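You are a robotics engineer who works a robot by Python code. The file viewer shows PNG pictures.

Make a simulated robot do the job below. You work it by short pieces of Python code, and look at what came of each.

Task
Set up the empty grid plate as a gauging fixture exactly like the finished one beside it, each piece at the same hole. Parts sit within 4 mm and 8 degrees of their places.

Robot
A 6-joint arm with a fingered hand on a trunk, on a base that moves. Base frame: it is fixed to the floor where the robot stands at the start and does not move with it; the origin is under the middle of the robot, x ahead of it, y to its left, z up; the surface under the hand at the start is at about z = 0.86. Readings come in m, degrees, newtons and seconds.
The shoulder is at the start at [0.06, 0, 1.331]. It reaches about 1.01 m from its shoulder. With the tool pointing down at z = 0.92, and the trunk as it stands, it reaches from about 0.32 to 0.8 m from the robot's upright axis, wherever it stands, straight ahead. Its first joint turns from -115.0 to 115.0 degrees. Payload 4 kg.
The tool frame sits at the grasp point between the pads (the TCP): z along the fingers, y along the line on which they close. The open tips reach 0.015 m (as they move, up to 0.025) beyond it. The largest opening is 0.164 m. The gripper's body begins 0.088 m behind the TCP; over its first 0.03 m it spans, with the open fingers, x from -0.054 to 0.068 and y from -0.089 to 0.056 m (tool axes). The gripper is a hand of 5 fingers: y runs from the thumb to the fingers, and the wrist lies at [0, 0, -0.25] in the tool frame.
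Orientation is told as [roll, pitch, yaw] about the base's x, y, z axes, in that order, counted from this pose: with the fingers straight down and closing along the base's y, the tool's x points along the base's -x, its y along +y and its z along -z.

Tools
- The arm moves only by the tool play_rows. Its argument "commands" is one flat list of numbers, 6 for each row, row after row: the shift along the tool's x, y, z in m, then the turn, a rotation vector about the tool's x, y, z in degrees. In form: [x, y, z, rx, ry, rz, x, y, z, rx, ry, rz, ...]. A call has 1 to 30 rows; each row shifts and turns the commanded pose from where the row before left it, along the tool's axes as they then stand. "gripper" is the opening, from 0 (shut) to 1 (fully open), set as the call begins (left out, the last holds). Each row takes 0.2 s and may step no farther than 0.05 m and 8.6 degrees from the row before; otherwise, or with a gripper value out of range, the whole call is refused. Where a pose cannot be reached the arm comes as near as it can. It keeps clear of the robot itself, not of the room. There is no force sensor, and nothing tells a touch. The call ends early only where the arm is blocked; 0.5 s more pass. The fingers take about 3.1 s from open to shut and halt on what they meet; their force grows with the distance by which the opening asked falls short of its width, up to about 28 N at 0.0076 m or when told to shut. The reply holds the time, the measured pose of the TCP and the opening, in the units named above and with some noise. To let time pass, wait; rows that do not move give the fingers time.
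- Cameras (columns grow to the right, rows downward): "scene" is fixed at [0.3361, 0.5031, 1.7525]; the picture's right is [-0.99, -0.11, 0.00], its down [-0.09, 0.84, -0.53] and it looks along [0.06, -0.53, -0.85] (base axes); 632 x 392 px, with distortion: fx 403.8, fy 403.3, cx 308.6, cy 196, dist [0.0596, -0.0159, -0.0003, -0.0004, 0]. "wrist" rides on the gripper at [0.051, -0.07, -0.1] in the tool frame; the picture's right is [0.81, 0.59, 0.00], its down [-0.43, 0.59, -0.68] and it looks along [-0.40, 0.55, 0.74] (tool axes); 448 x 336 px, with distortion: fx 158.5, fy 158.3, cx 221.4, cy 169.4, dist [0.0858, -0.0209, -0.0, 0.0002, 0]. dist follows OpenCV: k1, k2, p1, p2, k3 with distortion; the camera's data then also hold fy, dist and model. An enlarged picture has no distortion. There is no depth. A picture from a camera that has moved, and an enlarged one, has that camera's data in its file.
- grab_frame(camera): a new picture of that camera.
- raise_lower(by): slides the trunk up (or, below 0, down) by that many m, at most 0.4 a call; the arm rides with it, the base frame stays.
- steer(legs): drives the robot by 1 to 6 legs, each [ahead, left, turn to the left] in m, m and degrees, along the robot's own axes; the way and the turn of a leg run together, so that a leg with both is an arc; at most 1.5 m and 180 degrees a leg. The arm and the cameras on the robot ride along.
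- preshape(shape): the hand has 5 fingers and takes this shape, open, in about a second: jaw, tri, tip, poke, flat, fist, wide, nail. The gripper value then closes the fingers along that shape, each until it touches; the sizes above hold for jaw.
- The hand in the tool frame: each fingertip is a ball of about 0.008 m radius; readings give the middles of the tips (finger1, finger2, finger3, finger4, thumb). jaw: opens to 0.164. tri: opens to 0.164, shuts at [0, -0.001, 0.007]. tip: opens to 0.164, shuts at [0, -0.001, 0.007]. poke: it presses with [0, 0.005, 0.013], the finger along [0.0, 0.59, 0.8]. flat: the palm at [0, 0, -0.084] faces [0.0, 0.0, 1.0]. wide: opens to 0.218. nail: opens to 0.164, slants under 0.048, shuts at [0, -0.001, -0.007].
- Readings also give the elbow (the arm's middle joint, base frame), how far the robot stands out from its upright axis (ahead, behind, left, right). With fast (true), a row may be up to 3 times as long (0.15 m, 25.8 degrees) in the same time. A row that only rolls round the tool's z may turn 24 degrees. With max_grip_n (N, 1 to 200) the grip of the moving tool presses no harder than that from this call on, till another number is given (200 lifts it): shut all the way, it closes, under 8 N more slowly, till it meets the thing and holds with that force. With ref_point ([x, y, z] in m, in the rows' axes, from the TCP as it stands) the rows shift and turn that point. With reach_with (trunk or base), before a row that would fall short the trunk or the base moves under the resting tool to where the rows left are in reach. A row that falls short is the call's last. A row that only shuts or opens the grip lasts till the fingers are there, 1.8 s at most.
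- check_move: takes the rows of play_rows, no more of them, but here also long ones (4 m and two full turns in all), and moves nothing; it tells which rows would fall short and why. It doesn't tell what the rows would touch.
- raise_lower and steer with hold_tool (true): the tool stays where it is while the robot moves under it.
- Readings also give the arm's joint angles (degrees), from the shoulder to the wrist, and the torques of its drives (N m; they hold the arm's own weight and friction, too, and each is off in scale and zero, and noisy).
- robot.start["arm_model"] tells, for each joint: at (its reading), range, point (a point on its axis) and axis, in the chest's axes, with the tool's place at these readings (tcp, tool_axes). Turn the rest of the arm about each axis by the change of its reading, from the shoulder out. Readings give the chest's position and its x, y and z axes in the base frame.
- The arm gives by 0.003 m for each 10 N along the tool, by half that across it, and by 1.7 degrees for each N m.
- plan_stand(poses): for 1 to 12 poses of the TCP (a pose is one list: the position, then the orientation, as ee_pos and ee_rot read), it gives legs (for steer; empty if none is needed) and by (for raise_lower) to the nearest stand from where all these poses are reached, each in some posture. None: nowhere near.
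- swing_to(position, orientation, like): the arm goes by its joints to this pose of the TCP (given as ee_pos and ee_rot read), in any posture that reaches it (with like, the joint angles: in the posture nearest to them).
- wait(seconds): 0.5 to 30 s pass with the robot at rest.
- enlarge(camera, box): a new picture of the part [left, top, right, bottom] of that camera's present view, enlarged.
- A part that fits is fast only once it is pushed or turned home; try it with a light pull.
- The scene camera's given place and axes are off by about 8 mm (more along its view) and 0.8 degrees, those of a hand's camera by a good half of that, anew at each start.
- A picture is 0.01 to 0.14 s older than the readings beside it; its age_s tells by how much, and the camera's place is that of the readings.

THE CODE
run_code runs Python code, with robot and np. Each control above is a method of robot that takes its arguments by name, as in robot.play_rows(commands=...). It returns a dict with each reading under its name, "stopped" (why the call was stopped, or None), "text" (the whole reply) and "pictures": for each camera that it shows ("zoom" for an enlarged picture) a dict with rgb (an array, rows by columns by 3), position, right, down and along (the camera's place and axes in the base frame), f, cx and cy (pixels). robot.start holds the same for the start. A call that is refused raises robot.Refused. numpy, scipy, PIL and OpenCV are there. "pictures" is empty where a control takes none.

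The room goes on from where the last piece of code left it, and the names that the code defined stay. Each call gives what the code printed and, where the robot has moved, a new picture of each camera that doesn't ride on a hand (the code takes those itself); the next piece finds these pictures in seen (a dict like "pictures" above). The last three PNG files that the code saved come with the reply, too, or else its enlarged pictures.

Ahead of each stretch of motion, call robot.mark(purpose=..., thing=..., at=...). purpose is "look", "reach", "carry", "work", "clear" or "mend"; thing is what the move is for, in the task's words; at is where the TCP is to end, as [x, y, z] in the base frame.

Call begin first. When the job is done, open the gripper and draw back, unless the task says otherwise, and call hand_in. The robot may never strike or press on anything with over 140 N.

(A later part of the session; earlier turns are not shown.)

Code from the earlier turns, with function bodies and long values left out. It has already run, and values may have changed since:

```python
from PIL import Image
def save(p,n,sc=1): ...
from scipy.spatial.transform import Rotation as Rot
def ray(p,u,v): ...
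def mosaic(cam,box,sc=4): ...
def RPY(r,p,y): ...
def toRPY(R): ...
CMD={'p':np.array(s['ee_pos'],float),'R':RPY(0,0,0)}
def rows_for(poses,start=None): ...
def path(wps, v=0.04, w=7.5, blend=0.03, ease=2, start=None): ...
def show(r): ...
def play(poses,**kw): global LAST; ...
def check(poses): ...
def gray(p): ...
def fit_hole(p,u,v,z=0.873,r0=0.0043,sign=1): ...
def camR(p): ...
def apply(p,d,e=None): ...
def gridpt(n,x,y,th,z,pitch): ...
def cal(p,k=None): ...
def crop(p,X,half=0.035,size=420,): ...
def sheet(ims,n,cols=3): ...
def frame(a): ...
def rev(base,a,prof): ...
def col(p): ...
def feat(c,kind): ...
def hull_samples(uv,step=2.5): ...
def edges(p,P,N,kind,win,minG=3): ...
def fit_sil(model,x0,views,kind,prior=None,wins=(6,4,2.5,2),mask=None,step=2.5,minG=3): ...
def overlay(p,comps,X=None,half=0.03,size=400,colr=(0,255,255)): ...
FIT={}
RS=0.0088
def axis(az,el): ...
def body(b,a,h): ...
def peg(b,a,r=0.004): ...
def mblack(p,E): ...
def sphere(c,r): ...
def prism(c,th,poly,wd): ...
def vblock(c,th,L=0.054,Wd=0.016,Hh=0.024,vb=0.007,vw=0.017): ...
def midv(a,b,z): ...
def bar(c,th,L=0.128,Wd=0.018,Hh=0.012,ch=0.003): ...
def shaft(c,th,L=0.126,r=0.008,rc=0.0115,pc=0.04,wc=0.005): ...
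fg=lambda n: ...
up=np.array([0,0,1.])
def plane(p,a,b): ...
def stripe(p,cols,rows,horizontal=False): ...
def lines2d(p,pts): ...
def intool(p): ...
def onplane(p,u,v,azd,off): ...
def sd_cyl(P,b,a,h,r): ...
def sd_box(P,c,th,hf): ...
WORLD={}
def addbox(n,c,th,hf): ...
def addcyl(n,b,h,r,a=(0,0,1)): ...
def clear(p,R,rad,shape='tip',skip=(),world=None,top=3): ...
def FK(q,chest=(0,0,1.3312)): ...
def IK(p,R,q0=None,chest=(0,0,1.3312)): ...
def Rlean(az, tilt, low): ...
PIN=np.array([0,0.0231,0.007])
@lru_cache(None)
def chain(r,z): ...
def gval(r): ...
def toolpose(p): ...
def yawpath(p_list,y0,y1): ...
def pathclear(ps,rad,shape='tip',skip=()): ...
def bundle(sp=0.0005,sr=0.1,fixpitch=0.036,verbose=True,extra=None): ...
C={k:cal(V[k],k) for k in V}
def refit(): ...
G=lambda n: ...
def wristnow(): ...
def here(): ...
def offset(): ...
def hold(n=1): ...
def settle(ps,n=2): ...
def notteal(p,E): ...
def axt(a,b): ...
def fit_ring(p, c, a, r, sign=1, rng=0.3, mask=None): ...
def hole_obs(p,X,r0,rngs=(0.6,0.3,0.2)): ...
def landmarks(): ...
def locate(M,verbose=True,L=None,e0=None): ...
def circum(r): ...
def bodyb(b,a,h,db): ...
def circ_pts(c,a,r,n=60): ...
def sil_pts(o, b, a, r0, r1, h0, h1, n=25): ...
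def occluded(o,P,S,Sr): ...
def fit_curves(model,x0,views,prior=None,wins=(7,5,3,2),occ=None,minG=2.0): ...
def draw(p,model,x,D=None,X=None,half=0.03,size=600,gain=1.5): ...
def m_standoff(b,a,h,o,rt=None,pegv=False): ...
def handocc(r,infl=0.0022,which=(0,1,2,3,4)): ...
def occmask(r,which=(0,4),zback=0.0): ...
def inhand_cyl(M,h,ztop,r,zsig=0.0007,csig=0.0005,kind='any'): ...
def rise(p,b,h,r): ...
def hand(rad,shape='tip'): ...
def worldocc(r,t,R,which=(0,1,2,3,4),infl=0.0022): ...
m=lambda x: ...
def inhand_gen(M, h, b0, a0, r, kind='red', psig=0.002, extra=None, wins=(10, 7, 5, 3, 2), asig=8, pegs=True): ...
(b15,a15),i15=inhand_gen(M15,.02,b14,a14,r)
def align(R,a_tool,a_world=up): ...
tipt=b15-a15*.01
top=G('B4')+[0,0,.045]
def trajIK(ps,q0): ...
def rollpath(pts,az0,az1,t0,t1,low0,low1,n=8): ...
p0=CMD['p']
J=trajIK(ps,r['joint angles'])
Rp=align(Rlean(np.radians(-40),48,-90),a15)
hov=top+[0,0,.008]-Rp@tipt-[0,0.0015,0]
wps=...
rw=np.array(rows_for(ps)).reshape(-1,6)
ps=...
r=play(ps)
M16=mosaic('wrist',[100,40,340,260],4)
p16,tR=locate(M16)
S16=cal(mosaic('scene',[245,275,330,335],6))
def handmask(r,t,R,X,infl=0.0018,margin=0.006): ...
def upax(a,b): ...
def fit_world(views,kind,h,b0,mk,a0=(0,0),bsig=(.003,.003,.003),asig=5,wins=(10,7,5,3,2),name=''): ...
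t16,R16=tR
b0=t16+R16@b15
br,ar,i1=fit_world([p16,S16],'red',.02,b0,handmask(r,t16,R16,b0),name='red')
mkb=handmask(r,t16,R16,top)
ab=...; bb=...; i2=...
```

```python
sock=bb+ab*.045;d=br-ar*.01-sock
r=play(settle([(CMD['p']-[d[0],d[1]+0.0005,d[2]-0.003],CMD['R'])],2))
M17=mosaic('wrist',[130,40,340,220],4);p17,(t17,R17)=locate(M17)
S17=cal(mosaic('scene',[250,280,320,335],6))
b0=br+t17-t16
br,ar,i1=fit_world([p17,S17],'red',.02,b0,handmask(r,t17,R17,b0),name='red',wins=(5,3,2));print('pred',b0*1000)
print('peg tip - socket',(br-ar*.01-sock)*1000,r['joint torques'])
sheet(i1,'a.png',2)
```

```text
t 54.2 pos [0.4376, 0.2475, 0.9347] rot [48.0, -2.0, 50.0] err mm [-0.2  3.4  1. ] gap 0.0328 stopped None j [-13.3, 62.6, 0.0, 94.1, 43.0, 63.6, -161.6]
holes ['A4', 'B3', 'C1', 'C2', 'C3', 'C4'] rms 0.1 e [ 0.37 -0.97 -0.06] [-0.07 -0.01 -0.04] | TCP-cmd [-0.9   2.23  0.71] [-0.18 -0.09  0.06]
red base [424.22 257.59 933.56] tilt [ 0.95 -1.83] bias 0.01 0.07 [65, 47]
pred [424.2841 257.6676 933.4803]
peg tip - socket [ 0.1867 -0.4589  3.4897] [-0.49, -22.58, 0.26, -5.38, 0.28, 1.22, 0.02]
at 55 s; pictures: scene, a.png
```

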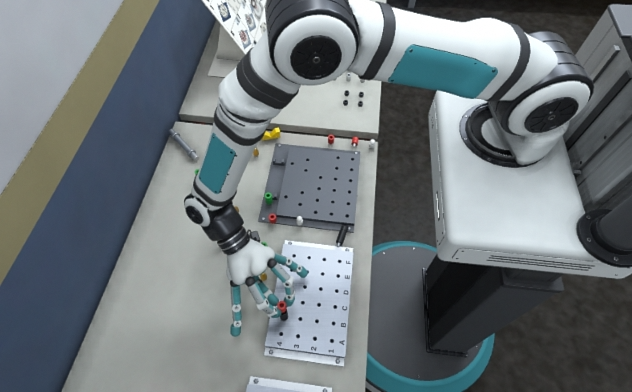

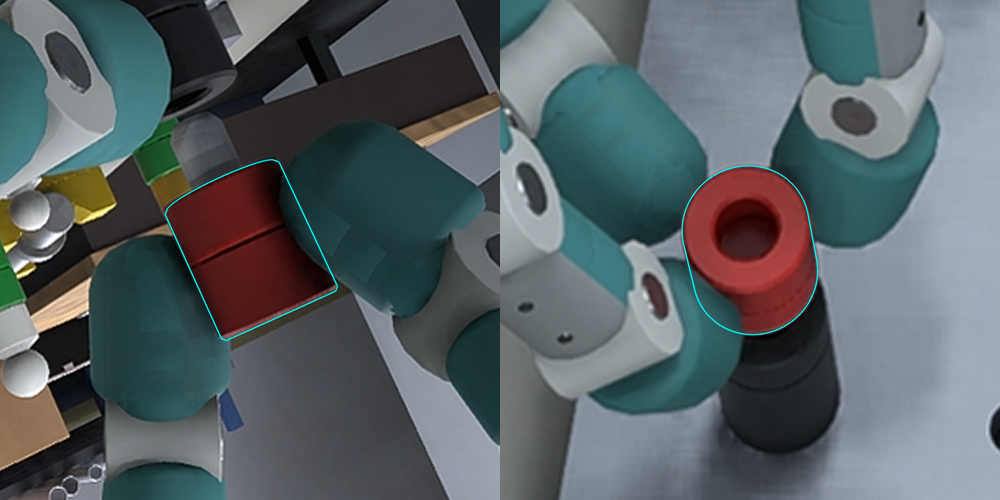

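```python
robot.mark(purpose='work',thing='red standoff',at=[float(v) for v in CMD['p']-[0,0,.014]])
p0=CMD['p']+[-0.0002,0.0005,0]
r=play([(p0-[0,0,z],CMD['R']) for z in(0.002,0.005,0.008,0.011,0.0135,0.0148,0.0148)]);print(r['fingertips'],r['joint torques'])
M18=mosaic('wrist',[130,40,340,220],4);p18,(t18,R18)=locate(M18)
S18=cal(mosaic('scene',[250,280,320,335],6))
br,ar,i1=fit_world([p18,S18],'red',.02,sock,handmask(r,t18,R18,sock),name='red',wins=(8,5,3,2))
print('base - socket',(br-sock)*1000)
sheet(i1,'a.png',2)
```

```text
t 56.6 pos [0.4367, 0.2465, 0.9205] rot [48.0, -2.1, 50.0] err mm [-0.9  1.9  1.6] gap 0.0329 stopped None j [-13.2, 64.8, 0.0, 92.6, 43.2, 63.1, -162.2]
[[0.0897, -0.0289, 0.0052], [0.0155, 0.0158, 0.0049], [-0.0147, 0.0159, 0.0045], [-0.0956, -0.0307, 0.0031], [0.0002, -0.0169, 0.0031]] [0.13, -22.16, -0.11, -5.05, 0.05, 0.55, 0.0]
holes ['B3', 'C2', 'C3', 'C4', 'D3', 'D4'] rms 0.14 e [ 1.28 -0.67 -0.5 ] [ 0.13  0.1  -0.1 ] | TCP-cmd [-0.56  0.69  0.55] [0.01 0.   0.04]
red base [424.17 257.03 920.49] tilt [ 1.01 -1.59] bias 0.06 0.01 [62, 46]
base - socket [ 0.2956 -1.3352  0.4174]
at 57 s; pictures: scene, a.png
```

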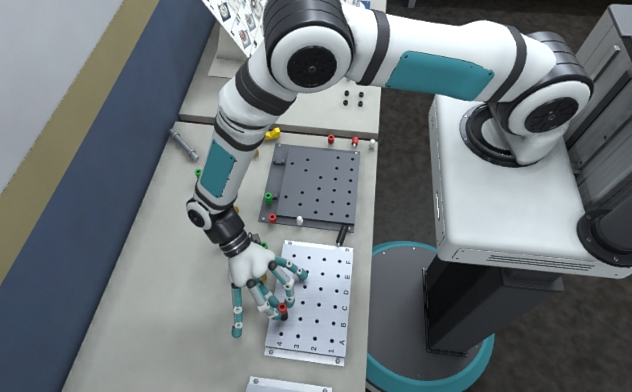

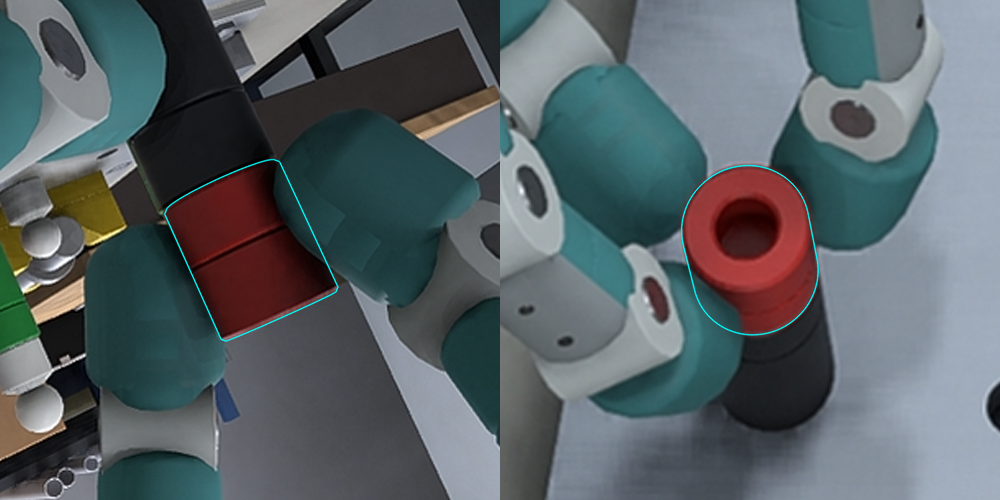

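```python
robot.mark(purpose='clear',thing='red standoff',at=[float(v) for v in CMD['p']+[0,0,.06]])
p0=CMD['p']-CMD['R'][:,1]*0.001
r=play([(p0,CMD['R'])]*3,gripper=gval(0.035));print(r['fingertips'])
addcyl('B4',G('B4'),.065,RS)
S19=cal(mosaic('scene',[250,205,370,335],6));save(S19,'a.png',1.5)
x=FIT['black_l']
m=lambda x:[body(x[:3],axis(x[3],x[4]),.045)]
xx,e,nn=fit_sil(m,x,[S19,C['S0'],C['M1']],'black',wins=(5,3,2),mask=lambda p,E:(E[:,0]<950) if p is C['M1'] else np.ones(len(E),bool));print(xx[:3]*1000,np.degrees(xx[3:]),e,nn)
FIT['black_l']=x=xx
for t_ in(30,35,40,45):
    for d in(.008,.011,.014,.018):
        pp=x[:3]+axis(x[3],x[4])*d+[0,0,.0022]
        R=Rlean(x[3],t_,90);p=pp-R@PIN;print(t_,d,IK(p,R)[1],clear(p,R,0.0325,'tiplight',skip=['black_l'],top=4))
```

```text
t 59.2 pos [0.4374, 0.2455, 0.9182] rot [48.0, -2.0, 50.1] err mm [-0.7  1.3  0. ] gap 0.0525 stopped None j [-13.2, 64.9, 0.0, 92.6, 43.2, 63.0, -162.2]
[[0.1125, -0.0372, -0.0115], [0.0201, 0.029, 0.007], [-0.0215, 0.0283, 0.0066], [-0.1124, -0.0362, -0.01], [-0.0005, -0.0345, 0.0068]]
[317.0877  67.7065 868.9601] [-105.1697    5.3115] 0.3586377140637751 [100, 89, 60]
30 0.008 5.0 [(3.0, 'table', 'f2'), (4.7, 'rflange', 'f2'), (5.1, 'rack', 'f2'), (7.4, 'pflange', 'f3')]
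30 0.011 4.9 [(3.1, 'rack', 'f2'), (3.3, 'table', 'f2'), (4.2, 'rflange', 'f2'), (10.2, 'pflange', 'f3')]
30 0.014 4.9 [(1.4, 'rack', 'f2'), (3.6, 'table', 'f2'), (3.7, 'rflange', 'f2'), (13.1, 'pflange', 'f3')]
30 0.018 4.8 [(-0.9, 'rack', 'f2'), (2.9, 'rflange', 'f2'), (3.9, 'table', 'f2'), (16.9, 'pflange', 'f3')]
35 0.008 6.2 [(2.1, 'rack', 'f2'), (2.8, 'table', 'f2'), (3.0, 'rflange', 'f2'), (7.1, 'pflange', 'f3')]
35 0.011 6.1 [(0.8, 'rack', 'f2'), (2.8, 'rflange', 'f2'), (3.0, 'table', 'f2'), (10.0, 'pflange', 'f3')]
35 0.014 6.1 [(-1.1, 'rack', 'f2'), (2.3, 'rflange', 'f2'), (3.3, 'table', 'f2'), (12.9, 'pflange', 'f3')]
35 0.018 6.1 [(-2.5, 'rack', 'f2'), (1.9, 'rflange', 'f2'), (3.7, 'table', 'f2'), (16.7, 'pflange', 'f3')]
40 0.008 7.8 [(-0.9, 'rack', 'f2'), (1.3, 'rflange', 'f2'), (2.5, 'table', 'f2'), (6.9, 'pflange', 'f3')]
40 0.011 7.8 [(-2.0, 'rack', 'f2'), (1.1, 'rflange', 'f2'), (2.8, 'table', 'f2'), (9.8, 'pflange', 'f3')]
40 0.014 7.8 [(-3.4, 'rack', 'f2'), (1.0, 'rflange', 'f2'), (3.1, 'table', 'f2'), (12.6, 'pflange', 'f3')]
40 0.018 7.8 [(-5.1, 'rack', 'f2'), (1.0, 'rflange', 'f2'), (3.5, 'table', 'f2'), (16.5, 'pflange', 'f3')]
45 0.008 9.8 [(-3.7, 'rack', 'f2'), (-0.7, 'rflange', 'f2'), (2.3, 'table', 'f2'), (6.7, 'pflange', 'f3')]
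45 0.011 9.8 [(-5.1, 'rack', 'f2'), (-0.6, 'rflange', 'f2'), (2.6, 'table', 'f2'), (9.5, 'pflange', 'f3')]
45 0.014 9.8 [(-5.3, 'rack', 'f2'), (-0.4, 'rflange', 'f2'), (2.9, 'table', 'f2'), (12.4, 'pflange', 'f3')]
45 0.018 9.9 [(-7.7, 'rack', 'f2'), (-0.2, 'rflange', 'f2'), (3.3, 'table', 'f2'), (16.3, 'pflange', 'f3')]
at 59 s; pictures: scene, a.png
```

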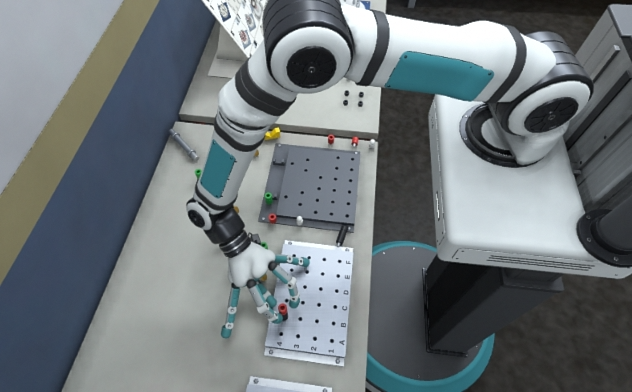

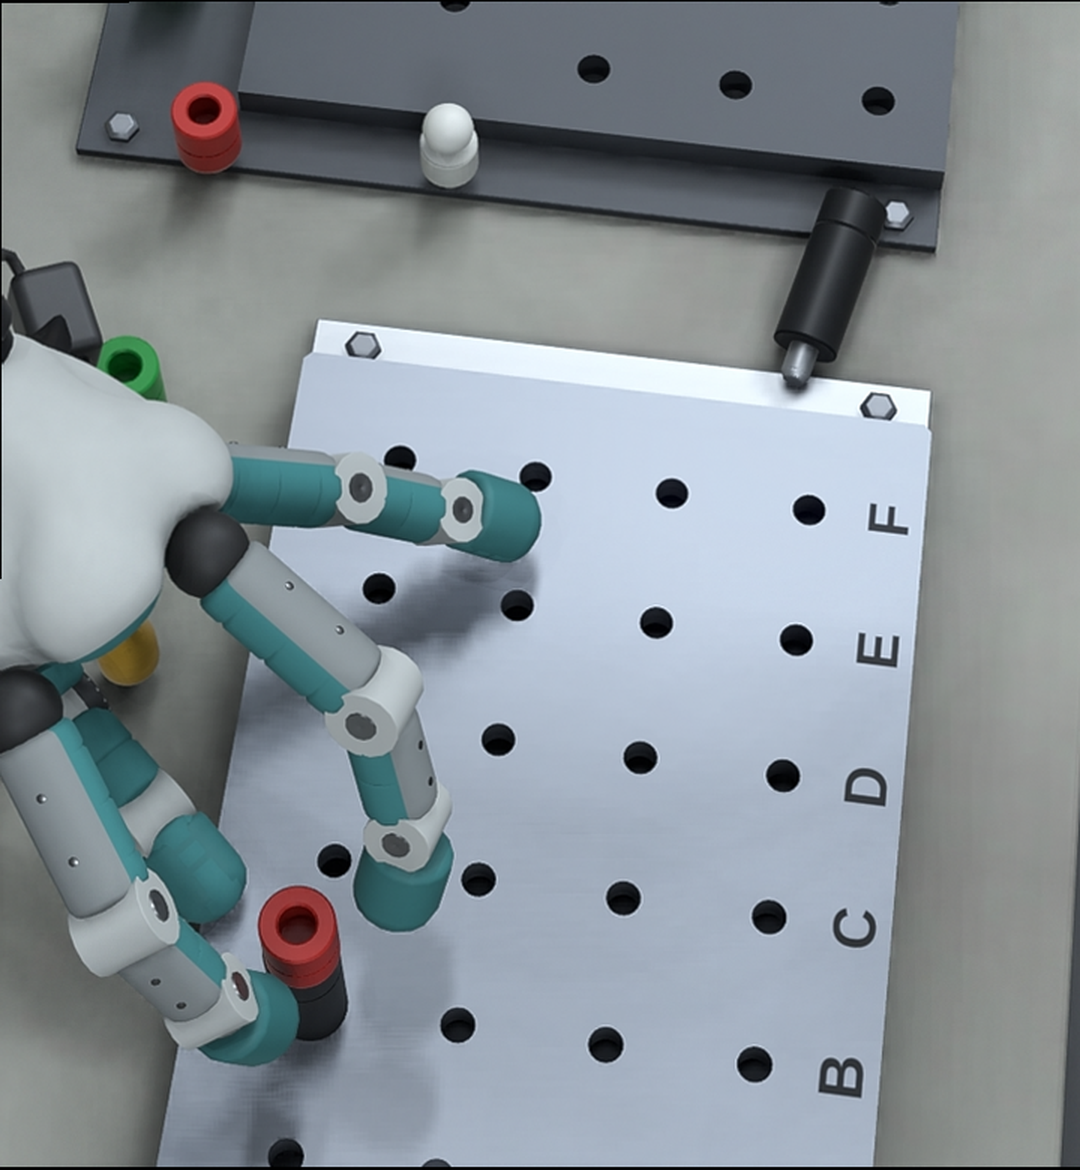

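```python
x=FIT['black_l'];addcyl('black_l',x[:3],.045,RS,axis(x[3],x[4]))
Rg=Rlean(x[3],35,90);pp=x[:3]+axis(x[3],x[4])*0.0095+[0,0,.002];pg=pp-Rg@PIN
hov=pg+[0,0,.025]-[0,0.001,0]
p0=CMD['p'];p1=p0+[0.012,-0.012,.06]
wps=[(p1,CMD['R'])]+rollpath([p1,(0.44,0.2,1.04),(0.36,0.09,1.02),hov+[0,0,.04]],-40,np.degrees(x[3]),48,35,270,90)+[(hov,Rg)]
ps=path(wps,v=0.04,w=8.5,blend=0.02)
print(len(ps));check(ps+[(pg,Rg)]);pathclear(ps,0.035,'tiplight');J=trajIK(ps+[(pg,Rg)],r['joint angles']);print(J[::3],J[-1])
print(clear(pg,Rg,0.0325,'tiplight',skip=['black_l'],top=5),clear(pg,Rg,[0,.024,.024,0,.017],skip=['black_l'],top=5))
```

```text
33
would fall short: row 27 (row 27: joint 3 at its end (1 is at the shoulder); short by 0.022 m and 16.0 degrees; another posture of the arm reaches the last pose; with reach_with the robot looks for a place from which the rows are in reach)
fingertips at the last pose, as now bent (base frame): [[0.432, 0.067, 0.922], [0.331, 0.049, 0.869], [0.292, 0.061, 0.87], [0.215, 0.126, 0.92], [0.325, 0.105, 0.906]]
[(3.3, 'B4', 'f3', 0), (13.9, 'black_l', 'f3', 32), (24.5, 'black_l', 'f3', 31)]
[[ -12.7   64.     0.    92.1   42.4   64.2 -161.3   10.7]
 [ -10.4   55.2    0.    97.8   41.5   66.1 -149.2   14.9]
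 [  -8.3   49.     0.   104.7   43.5   63.2 -127.5   17.8]
 [  -5.9   42.7    0.   111.8   46.4   59.8 -106.9   21.2]
 [  -2.3   39.4    0.   119.4   50.3   54.7  -90.    26.3]
 [   1.5   36.7    0.   126.2   54.7   50.2  -73.9   20.8]
 [   5.8   34.5    0.   132.4   59.4   46.2  -58.3   14.6]
 [  10.    33.1    0.   137.8   64.9   42.5  -43.7    9.2]
 [  13.4   33.9    0.   142.3   73.5   38.9  -31.7    4.7]
 [  15.2   37.7    0.   145.5   87.6   36.2  -24.1    1.5]
 [  16.6   43.7    0.   147.4  104.    36.2  -18.9   -0.4]
 [  16.5   56.7    0.   140.8  112.1   38.3  -29.1    6.2]] [ 16.5  56.7   0.  140.8 112.1  38.3 -29.1   6.2]
[(1.3, 'rack', 'f2'), (2.6, 'rflange', 'f2'), (2.7, 'table', 'f2'), (8.5, 'pflange', 'f3'), (20.3, 'plate', 'th')] [(6.5, 'pflange', 'f3'), (6.7, 'table', 'f2'), (7.2, 'rack', 'f2'), (7.3, 'rflange', 'f2'), (12.1, 'plate', 'th')]
at 59 s; pictures: scene
```

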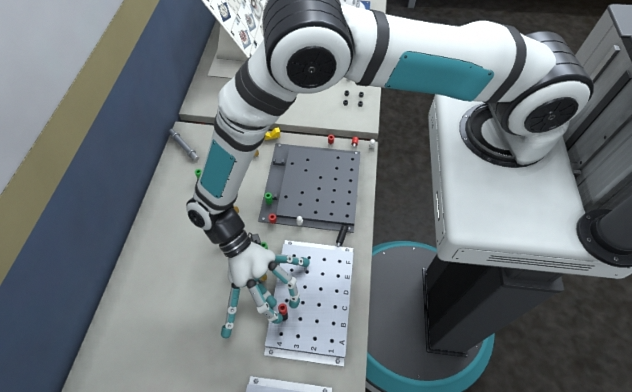

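```python
hov=pg+[0,0,.022]-[0,0.001,0]
p1=p0+[0.012,-0.012,.055]+CMD['R'][:,0]*0.002
wps=[(p1,CMD['R'])]+rollpath([p1,(0.455,0.19,1.04),(0.41,0.10,1.01),hov+[0.03,0.003,.03]],-40,np.degrees(x[3]),48,35,270,90)+[(hov+[0.005,0,.012],Rg),(hov,Rg)]
ps=path(wps,v=0.045,w=8.55,blend=0.015,ease=1)
print(len(ps));check(ps+[(pg,Rg)]);pathclear(ps,0.035,'tiplight');J=trajIK(ps+[(pg,Rg)],r['joint angles']);print(J[-10:])
```

```text
31
every row is in reach
fingertips at the last pose, as now bent (base frame): [[0.432, 0.067, 0.921], [0.331, 0.049, 0.869], [0.292, 0.061, 0.869], [0.215, 0.126, 0.92], [0.326, 0.105, 0.906]]
[(9.8, 'B4', 'f3', 0), (11.7, 'black_l', 'f3', 30), (21.6, 'black_l', 'f3', 29)]
[[ 10.7  38.8   0.  134.5  71.2  39.9 -31.6  12.5]
 [ 11.3  39.5   0.  136.   75.3  38.8 -28.4  11. ]
 [ 11.9  40.2   0.  137.4  79.8  37.7 -25.3   9.6]
 [ 12.3  41.    0.  138.8  84.4  36.7 -22.3   8.2]
 [ 13.   42.1   0.  140.1  89.3  36.3 -19.8   6.9]
 [ 13.6  43.3   0.  141.2  94.3  36.  -17.4   5.8]
 [ 14.   44.4   0.  142.3  99.4  35.9 -14.9   4.7]
 [ 15.7  48.1   0.  143.7 105.8  36.6 -20.    3.3]
 [ 16.8  52.1   0.  143.4 109.5  37.5 -26.    3.6]
 [ 16.5  56.7   0.  140.8 112.1  38.3 -29.1   6.2]]
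at 59 s; pictures: scene
```

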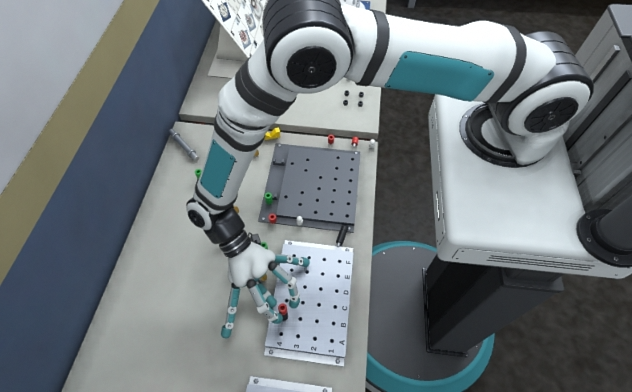

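```python
ps=path([(p1,CMD['R'])],v=0.025,ease=1);pathclear(ps,0.035,'tiplight');r=play(ps)
robot.mark(purpose='reach',thing='lying black standoff',at=[float(v) for v in pg])
ps=path(wps[1:],v=0.03,w=8.55,blend=0.012,ease=1);print(len(ps))
ps=ps if len(ps)<=30 else path(wps[1:],v=0.04,w=8.55,blend=0.012,ease=1)
pathclear(ps,0.035,'tiplight')
r=play(ps,gripper=gval(0.0325));print(r['fingertips'])
M20=mosaic('wrist',[100,20,340,230],4);p20,(t20,R20)=locate(M20);save(M20,'a.png',1.3)
```

```text
[(1.3, 'B4', 'f3', 0), (15.6, 'B4', 'f3', 1), (33.6, 'B4', 'f3', 2)]
t 60.5 pos [0.4481, 0.2309, 0.9755] rot [48.0, -2.0, 50.1] err mm [-0.7  0.2  2.4] gap 0.0525 stopped None j [-11.3, 57.5, 0.0, 96.0, 40.5, 66.4, -159.9]
30
[(11.7, 'black_l', 'f3', 29), (18.3, 'black_l', 'f3', 28), (33.7, 'black_l', 'f3', 27)]
t 67.0 pos [0.3179, 0.0707, 0.9146] rot [-35.0, -0.1, 164.8] err mm [-0.6 -1.3  1.8] gap 0.0484 stopped None j [17.0, 51.7, 0.0, 144.1, 109.8, 37.6, -26.6]
[[0.1126, -0.0369, -0.0102], [0.0187, 0.0267, 0.007], [-0.0188, 0.0268, 0.0058], [-0.112, -0.036, -0.0099], [0.0003, -0.0333, 0.0072]]
holes ['B1', 'C1', 'C2', 'D1', 'D2', 'E1', 'E2', 'E3', 'F2', 'F3', 'F4', 'r15'] rms 0.07 e [ 0.02 -1.18 -1.33] [ 0.03  0.12 -0.06] | TCP-cmd [-0.24  0.32  1.93] [ 0.02  0.01 -0.03]
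at 67 s; pictures: scene, a.png
```

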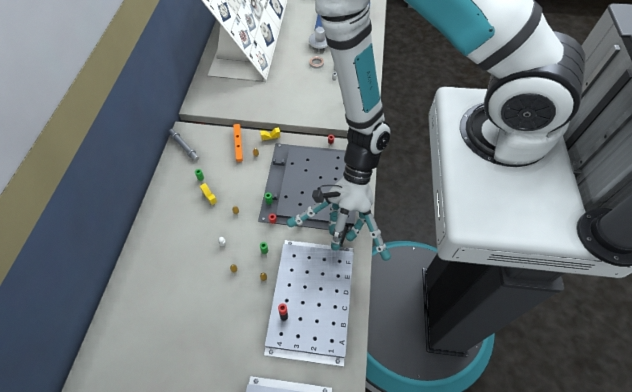

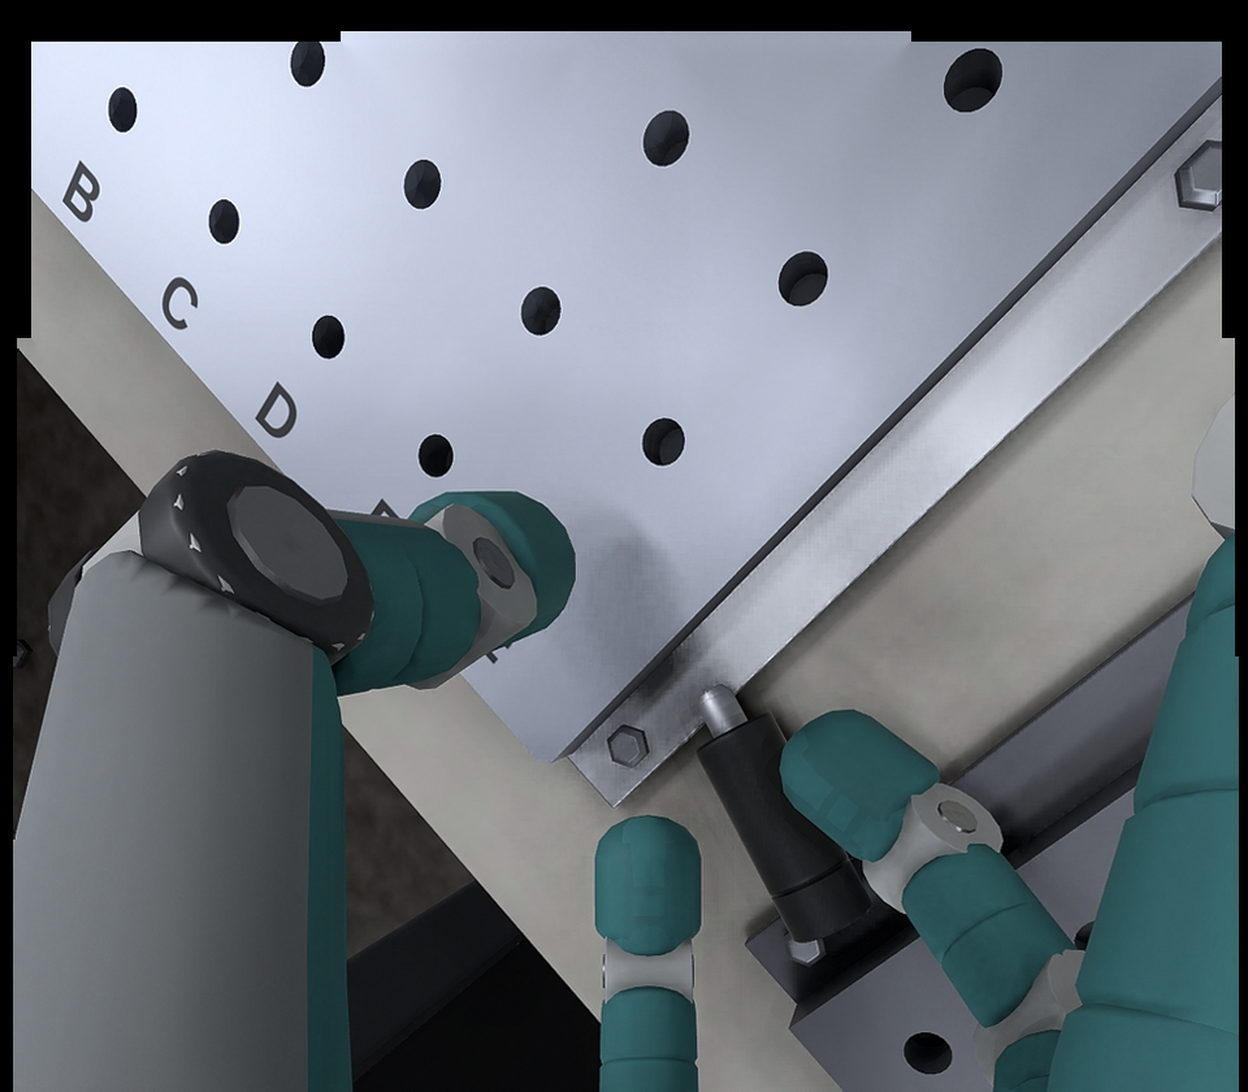

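```python
x=FIT['black_l'];mk=handmask(r,t20,R20,x[:3])
m=lambda x:[body(x[:3],axis(x[3],x[4]),.045)]
xx,e,nn=fit_sil(m,x,[p20,S19,C['S0']],'black',wins=(6,4,2),mask=lambda p,E:mk(p,E) if p is p20 else np.ones(len(E),bool));print(xx[:3]*1000,np.degrees(xx[3:]),e,nn)
FIT['black_l']=x=xx
pp=x[:3]+axis(x[3],x[4])*0.0098+[0,0,.002];pg=pp-Rg@PIN;print(pp,clear(pg,Rg,0.0325,'tiplight',skip=['black_l'],top=4))
off=t20-CMD['p'];off[2]=0.001
r=play(settle(path([(pg-off,Rg)],v=0.006,ease=1),1));print(r['joint torques'])
M21=mosaic('wrist',[130,40,310,220],4);p21,(t21,R21)=locate(M21);print('to want',(t21-pg)*1000,'lateral',(t21-pg)@Rg[:,0]*1000)
Image.fromarray(overlay(p21,m(xx),size=900,half=0.055)).save('a.png')
```

```text
[317.1509  67.3355 868.0893] [-105.2062    5.3699] 0.24067490802497105 [106, 102, 87]
[0.3146 0.0579 0.871 ] [(0.3, 'rack', 'f2'), (1.7, 'rflange', 'f2'), (1.9, 'table', 'f2'), (8.9, 'pflange', 'f3')]
t 68.2 pos [0.3172, 0.0723, 0.8894] rot [-35.0, -0.1, 164.8] err mm [-1.5  0.3  0.4] gap 0.0484 stopped None j [17.1, 56.8, 0.0, 141.2, 112.4, 38.4, -30.0]
[-0.72, -15.96, 0.09, 1.48, -0.18, 0.89, -0.12]
holes ['D1', 'E1', 'E2', 'F2', 'F3'] rms 0.04 e [ 0.78 -1.38 -0.65] [ 0.03  0.03 -0.07] | TCP-cmd [-0.37  0.12  1.38] [-0.06 -0.05 -0.01]
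to want [-0.1363 -0.2065  0.3771] lateral -0.07751430224540293
at 68 s; pictures: scene, a.png
```

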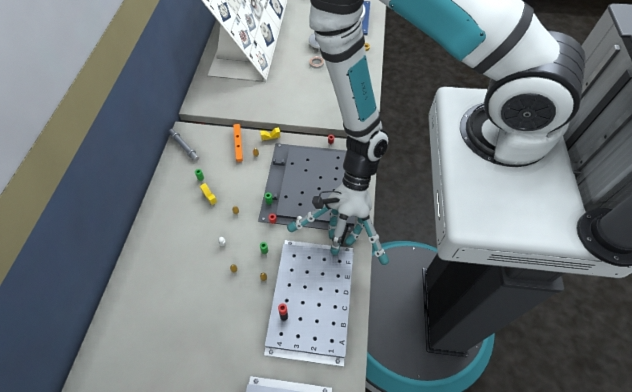

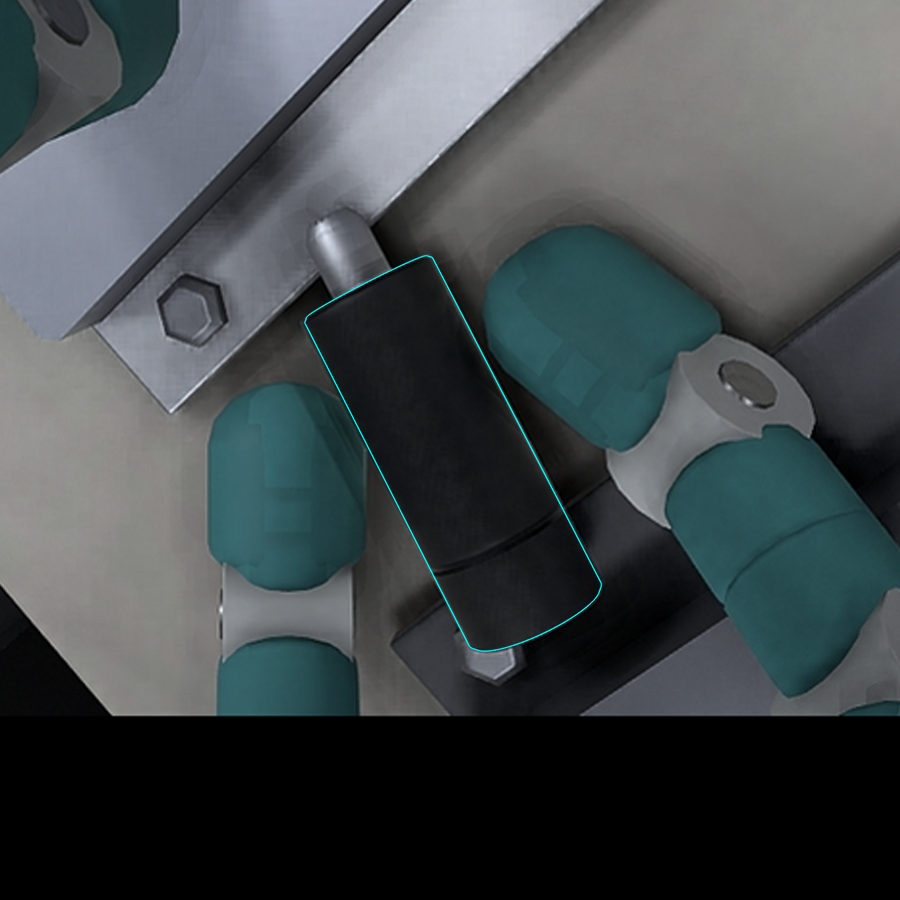

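```python
r=play(hold(5),gripper=gval(0.021),max_grip_n=7.5);print(r['fingertips'])
robot.mark(purpose='carry',thing='black standoff',at=[float(v) for v in G('B4')+[0.01,-0.01,.065]])
r=play(settle(path([(CMD['p']+[0.003,0,.014],CMD['R']),(CMD['p']+[0.02,0.002,.035],CMD['R'])],v=0.009,blend=0.004,ease=1),1));print(r['fingertips'])
M22=mosaic('wrist',[170,110,330,240],5)
a0=np.array([0,.79,-.61]);F=np.array(r['fingertips']);b0=(F[1]+F[2])/2-a0*.0095
(b22,a22),i22=inhand_gen(M22,.045,b0,a0,r,kind='any')
sheet([i22],'a.png',1)
```

```text
t 71.1 pos [0.317, 0.0724, 0.8895] rot [-35.0, -0.1, 164.8] err mm [-1.7  0.4  0.5] gap 0.027 stopped None j [17.0, 56.8, 0.0, 141.2, 112.4, 38.3, -30.0]
[[0.1128, -0.037, -0.0111], [0.0154, 0.0191, 0.0081], [-0.0144, 0.0197, 0.0079], [-0.1123, -0.0373, -0.011], [0.0001, -0.0209, 0.0065]]
t 72.8 pos [0.3383, 0.0721, 0.9247] rot [-34.9, 0.0, 164.8] err mm [-0.4 -1.9  0.7] gap 0.0269 stopped None j [15.3, 48.7, 0.0, 142.8, 105.9, 36.6, -19.7]
[[0.1128, -0.037, -0.0111], [0.0136, 0.0171, 0.0072], [-0.0142, 0.0164, 0.0072], [-0.1123, -0.0373, -0.011], [0.0001, -0.0209, 0.0065]]
base [-1.95 14.27 19.16] axis [-0.009   0.8017 -0.5976] angle to tool z 53.3 pinch at 9.1 off [ 1.7 -4.8 -6.5] bias 0.35 0.26 [187]
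at 73 s; pictures: scene, a.png
```

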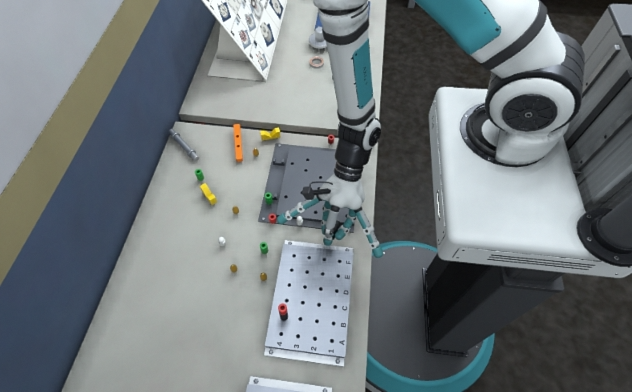

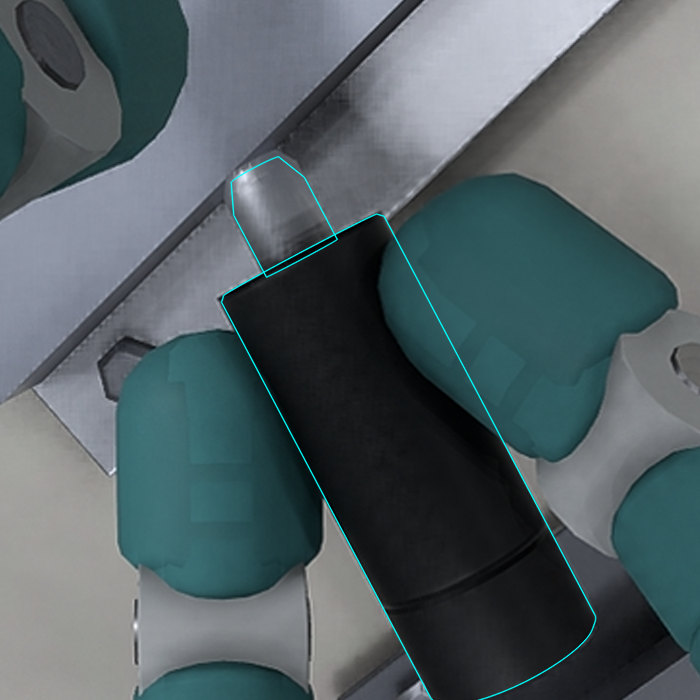

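```python
M23=mosaic('wrist',[130,40,330,240],4);p23,(t23,R23)=locate(M23)
S23=cal(mosaic('scene',[305,200,375,260],6))
b=t23+R23@b22;a=R23@a22;print(b,a)
mk=handmask(r,t23,R23,b+a*.02)
m=lambda x:[bodyb(x[:3],axis(x[3],x[4]),.045,x[5])]
xx,e,nn=fit_sil(m,[*b,np.arctan2(a[1],a[0]),np.arcsin(a[2]),0],[p23,S23],'black',wins=(6,4,2),mask=mk,prior=lambda x:np.r_[x[5]/0.0001]);print(xx[:3]*1000,np.degrees(xx[3:5]),xx[5]*1000,e,nn)
bt=R23.T@(xx[:3]-t23);at=R23.T@axis(xx[3],xx[4]);F=np.array(r['fingertips']);d=(F[1]+F[2])/2-bt;print(bt*1000,at,d@at,(d-at*(d@at))*1000)
sheet([overlay(p23,m(xx),size=700,half=0.045),overlay(S23,m(xx),size=700,half=0.045)],'a.png',2)
```

```text
holes ['C1', 'C2', 'D1', 'D2', 'D3', 'E1', 'E2', 'E3', 'F2', 'F3', 'F4', 'r15'] rms 0.07 e [ 1.55 -0.6   0.75] [0.02 0.12 0.02] | TCP-cmd [-0.06 -0.43  1.63] [-0.05  0.03  0.04]
[0.3366 0.0734 0.9017] [-0.2696 -0.9625  0.0307]
[337.7606  73.668  905.9026] [-105.5246    1.1331] -0.13928100646106034 0.26044194390999564 [80, 21]
[-0.8996 11.4007 16.0942] [-0.0069  0.8082 -0.5888] 0.009556523534868966 [ 0.6655 -2.3745 -3.267 ]
at 73 s; pictures: a.png
```

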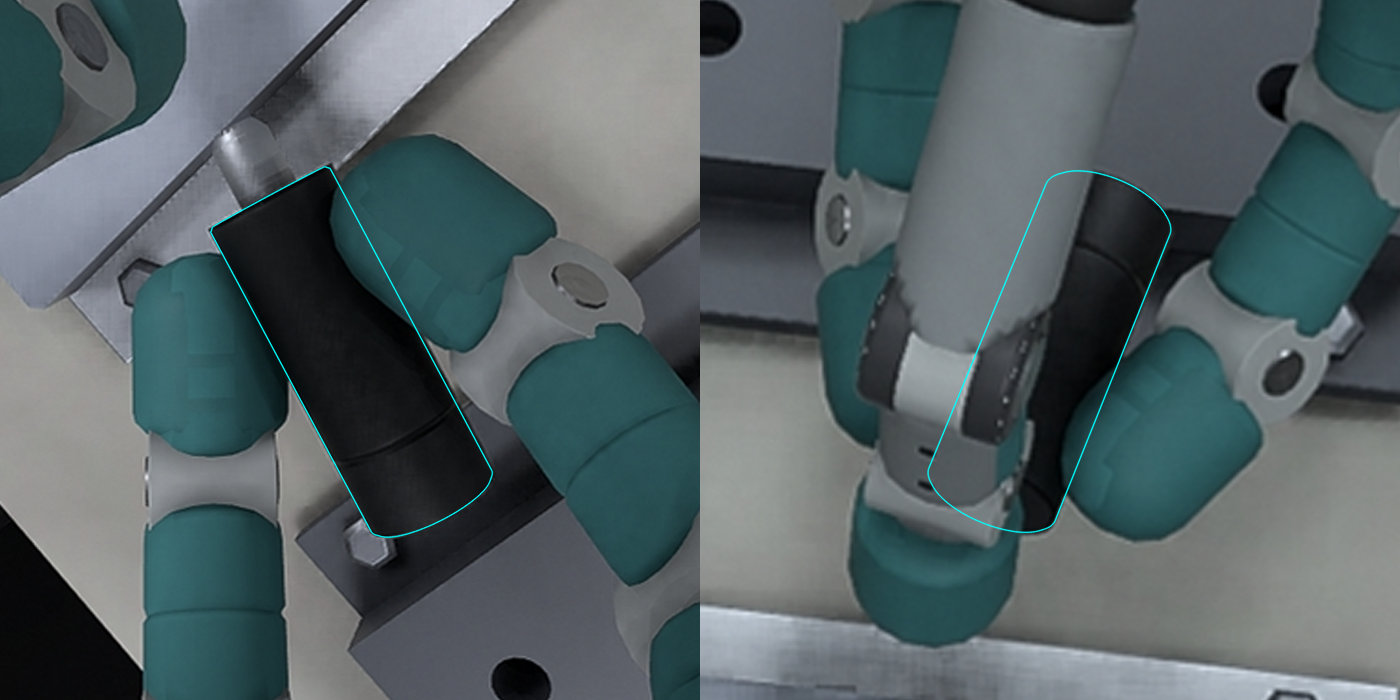

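```python
r2=robot.wait(seconds=1.5);print(r2['fingertips'],r2['finger_gap'])
M24=mosaic('wrist',[170,110,330,240],5)
mk=worldocc(r2,np.zeros(3),np.eye(3),which=(4,0,1),infl=0.002)
for M in(M22,M24):
    p=intool(M);u,v,a0=frame(at)
    A=lambda x:(a0+u*x[3]+v*x[4])/np.linalg.norm(a0+u*x[3]+v*x[4])
    x_,e,nn=fit_sil(lambda x:[bodyb(x[:3],A(x),.045,0)],[*bt,0,0],[p],'black',mask=mk,wins=(6,4,2),step=2);print(x_[:3]*1000,A(x_),e,nn)
d=np.abs(M22['rgb'].astype(int)-M24['rgb']).clip(0,60)*4
sheet([M24['rgb'],d.astype(np.uint8)],'a.png',2)
```

```text
[[0.1128, -0.037, -0.0111], [0.0136, 0.0171, 0.0072], [-0.0142, 0.0164, 0.0072], [-0.1123, -0.0373, -0.011], [0.0001, -0.0209, 0.0065]] 0.0267
[-1.0631 13.0108 17.8015] [-0.0133  0.791  -0.6117] 0.31450801348424307 [163]
[-1.3052 12.1216 16.9593] [ 0.0002  0.8084 -0.5886] 0.22985905959350816 [156]
at 74 s; pictures: scene, a.png
```

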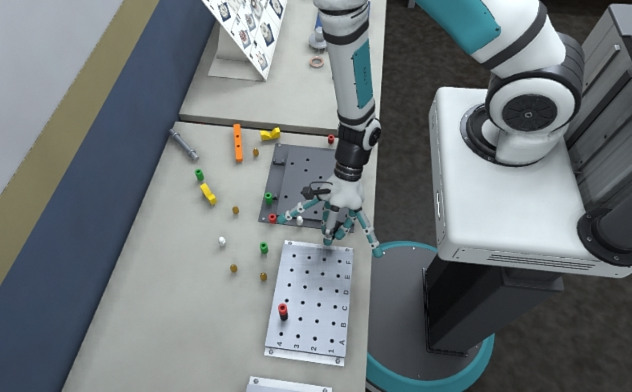

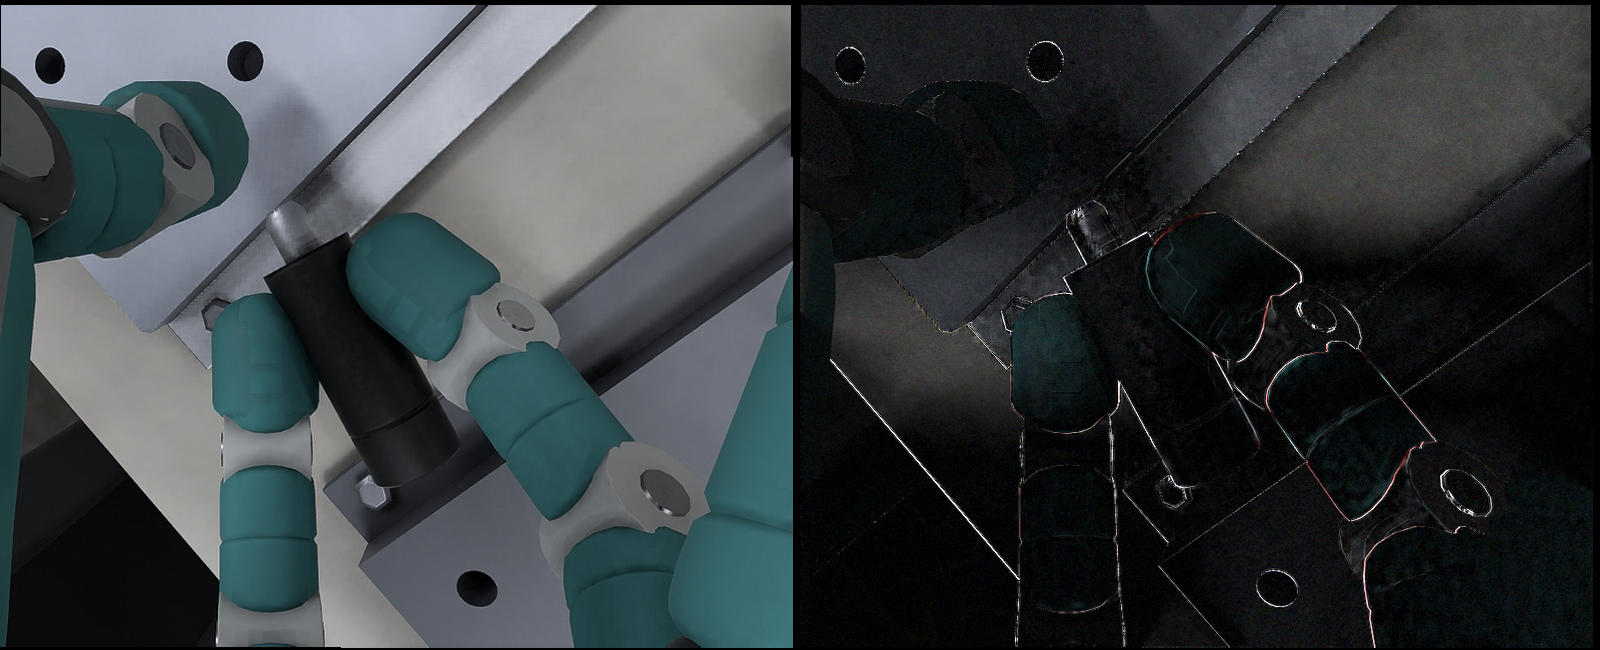

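```python
WORLD.pop('black_l',None)
bt=np.array([-0.001,0.0116,0.0163]);at=np.array([-0.004,0.8083,-0.5887]);tipt=bt-at*.01
top=G('B4')+[0,-0.0003,.065]
Rp=align(Rlean(np.radians(-42),54,-90),at);hov=top+[0,0,.008]-Rp@tipt-[-0.001,0.002,0.0005]
p0=CMD['p']
wps=rollpath([p0,p0+[0.04,0.005,.05],(0.43,0.12,1.03),(0.45,0.2,1.04),hov+[0,0,.04]],np.degrees(x[3]),-42,35,54,90,270,n=10)[:-1]+[(hov+[0,0,.04],Rp),(hov,Rp)]
ps=path(wps,v=0.03,w=8.5,blend=0.015,ease=2)
print(len(ps));check(ps+[(hov-[0,0,.018],Rp)]);pathclear(ps,0.022);J=trajIK(ps,r['joint angles']);print(J[::3],J[:,-1].min())
print(clear(hov-[0,0,.018],Rp,.022),clear(hov-[0,0,.018],Rp,.035))
```

```text
31
every row is in reach
fingertips at the last pose, as now bent (base frame): [[0.385, 0.139, 0.916], [0.417, 0.243, 0.95], [0.435, 0.264, 0.95], [0.536, 0.307, 0.917], [0.443, 0.238, 0.92]]
[(12.5, 'B4', 'th', 30), (13.3, 'B4', 'th', 29), (24.2, 'B4', 'th', 28)]
[[  15.    48.7    0.   141.9  104.    36.5  -20.1    5.1]
 [  14.8   45.     0.   139.2   89.2   36.8  -26.     7.8]
 [  13.9   41.9    0.   135.3   74.5   39.8  -34.1   11.7]
 [  11.4   40.4    0.   130.7   64.6   44.4  -45.5   16.3]
 [   8.7   39.9    0.   125.5   57.    50.   -59.1   21.5]
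 [   5.4   40.8    0.   119.9   52.    55.6  -75.1   25.4]
 [   1.1   43.2    0.   114.4   49.5   60.1  -93.1   20.9]
 [  -3.3   46.2    0.   108.3   47.2   64.9 -111.5   16.1]
 [  -7.    51.     0.   102.2   45.3   68.7 -131.8   12.3]
 [ -10.5   56.8    0.    96.    43.4   71.9 -153.     9.1]
 [ -11.3   63.5    0.    91.3   43.5   70.9 -159.1   10.1]] 5.1
[(2.4, 'B4', 'f3'), (22.2, 'brass4', 'th'), (26.1, 'green2', 'cam')] [(12.6, 'B4', 'f3'), (14.7, 'brass4', 'th'), (24.3, 'plate', 'th')]
at 74 s; pictures: scene
```

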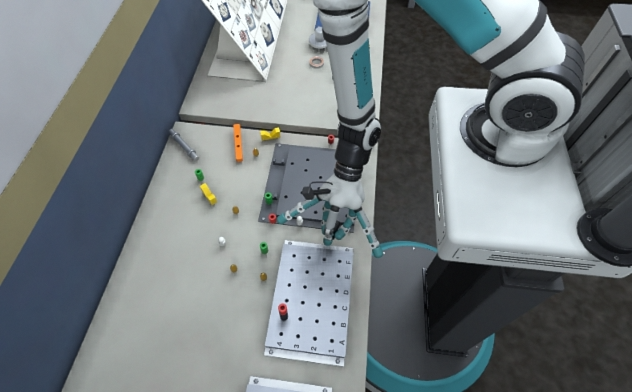

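```python
ps=path(wps,v=0.036,w=8.55,blend=0.015,ease=2);print(len(ps))
r=play(ps[:30] if len(ps)<=30 else ps[1:] if np.linalg.norm(np.array(rows_for(ps[1:]))[3:6])<8.6 else ps);print(r['fingertips'])
M25=mosaic('wrist',[130,20,340,240],4);p25,(t25,R25)=locate(M25)
S25=cal(mosaic('scene',[245,270,320,335],6))
b0=t25+R25@bt
br,ar,i1=fit_world([p25,S25],'black',.045,b0,handmask(r,t25,R25,b0+[0,0,.02]),name='black');print('pred',b0*1000)
print('peg tip - socket',(br-ar*.01-top)*1000)
sheet(i1,'a.png',2);save(M25,'b.png')
```

```text
31
t 80.9 pos [0.4395, 0.2447, 0.9595] rot [53.8, 0.0, 48.1] err mm [0.4 2.4 1.5] gap 0.0269 stopped None j [-11.6, 62.8, 0.0, 92.2, 43.5, 70.6, -159.0]
[[0.1128, -0.037, -0.0111], [0.0128, 0.0175, 0.0067], [-0.0134, 0.0167, 0.0066], [-0.1123, -0.0373, -0.011], [0.0001, -0.0209, 0.0065]]
holes ['A2', 'A4', 'B2', 'B3', 'C1', 'C2', 'C3', 'C4'] rms 0.07 e [ 0.86 -0.76 -0.2 ] [ 0.07  0.13 -0.1 ] | TCP-cmd [0.42 1.53 0.08] [-0.21  0.12  0.13]
black base [424.56 257.39 957.95] tilt [1.01 0.86] bias -0.25 0.2 [109, 61]
pred [425.3051 257.8839 957.8317]
peg tip - socket [ 0.4698 -1.1531  7.6739]
at 81 s; pictures: scene, a.png, b.png
```

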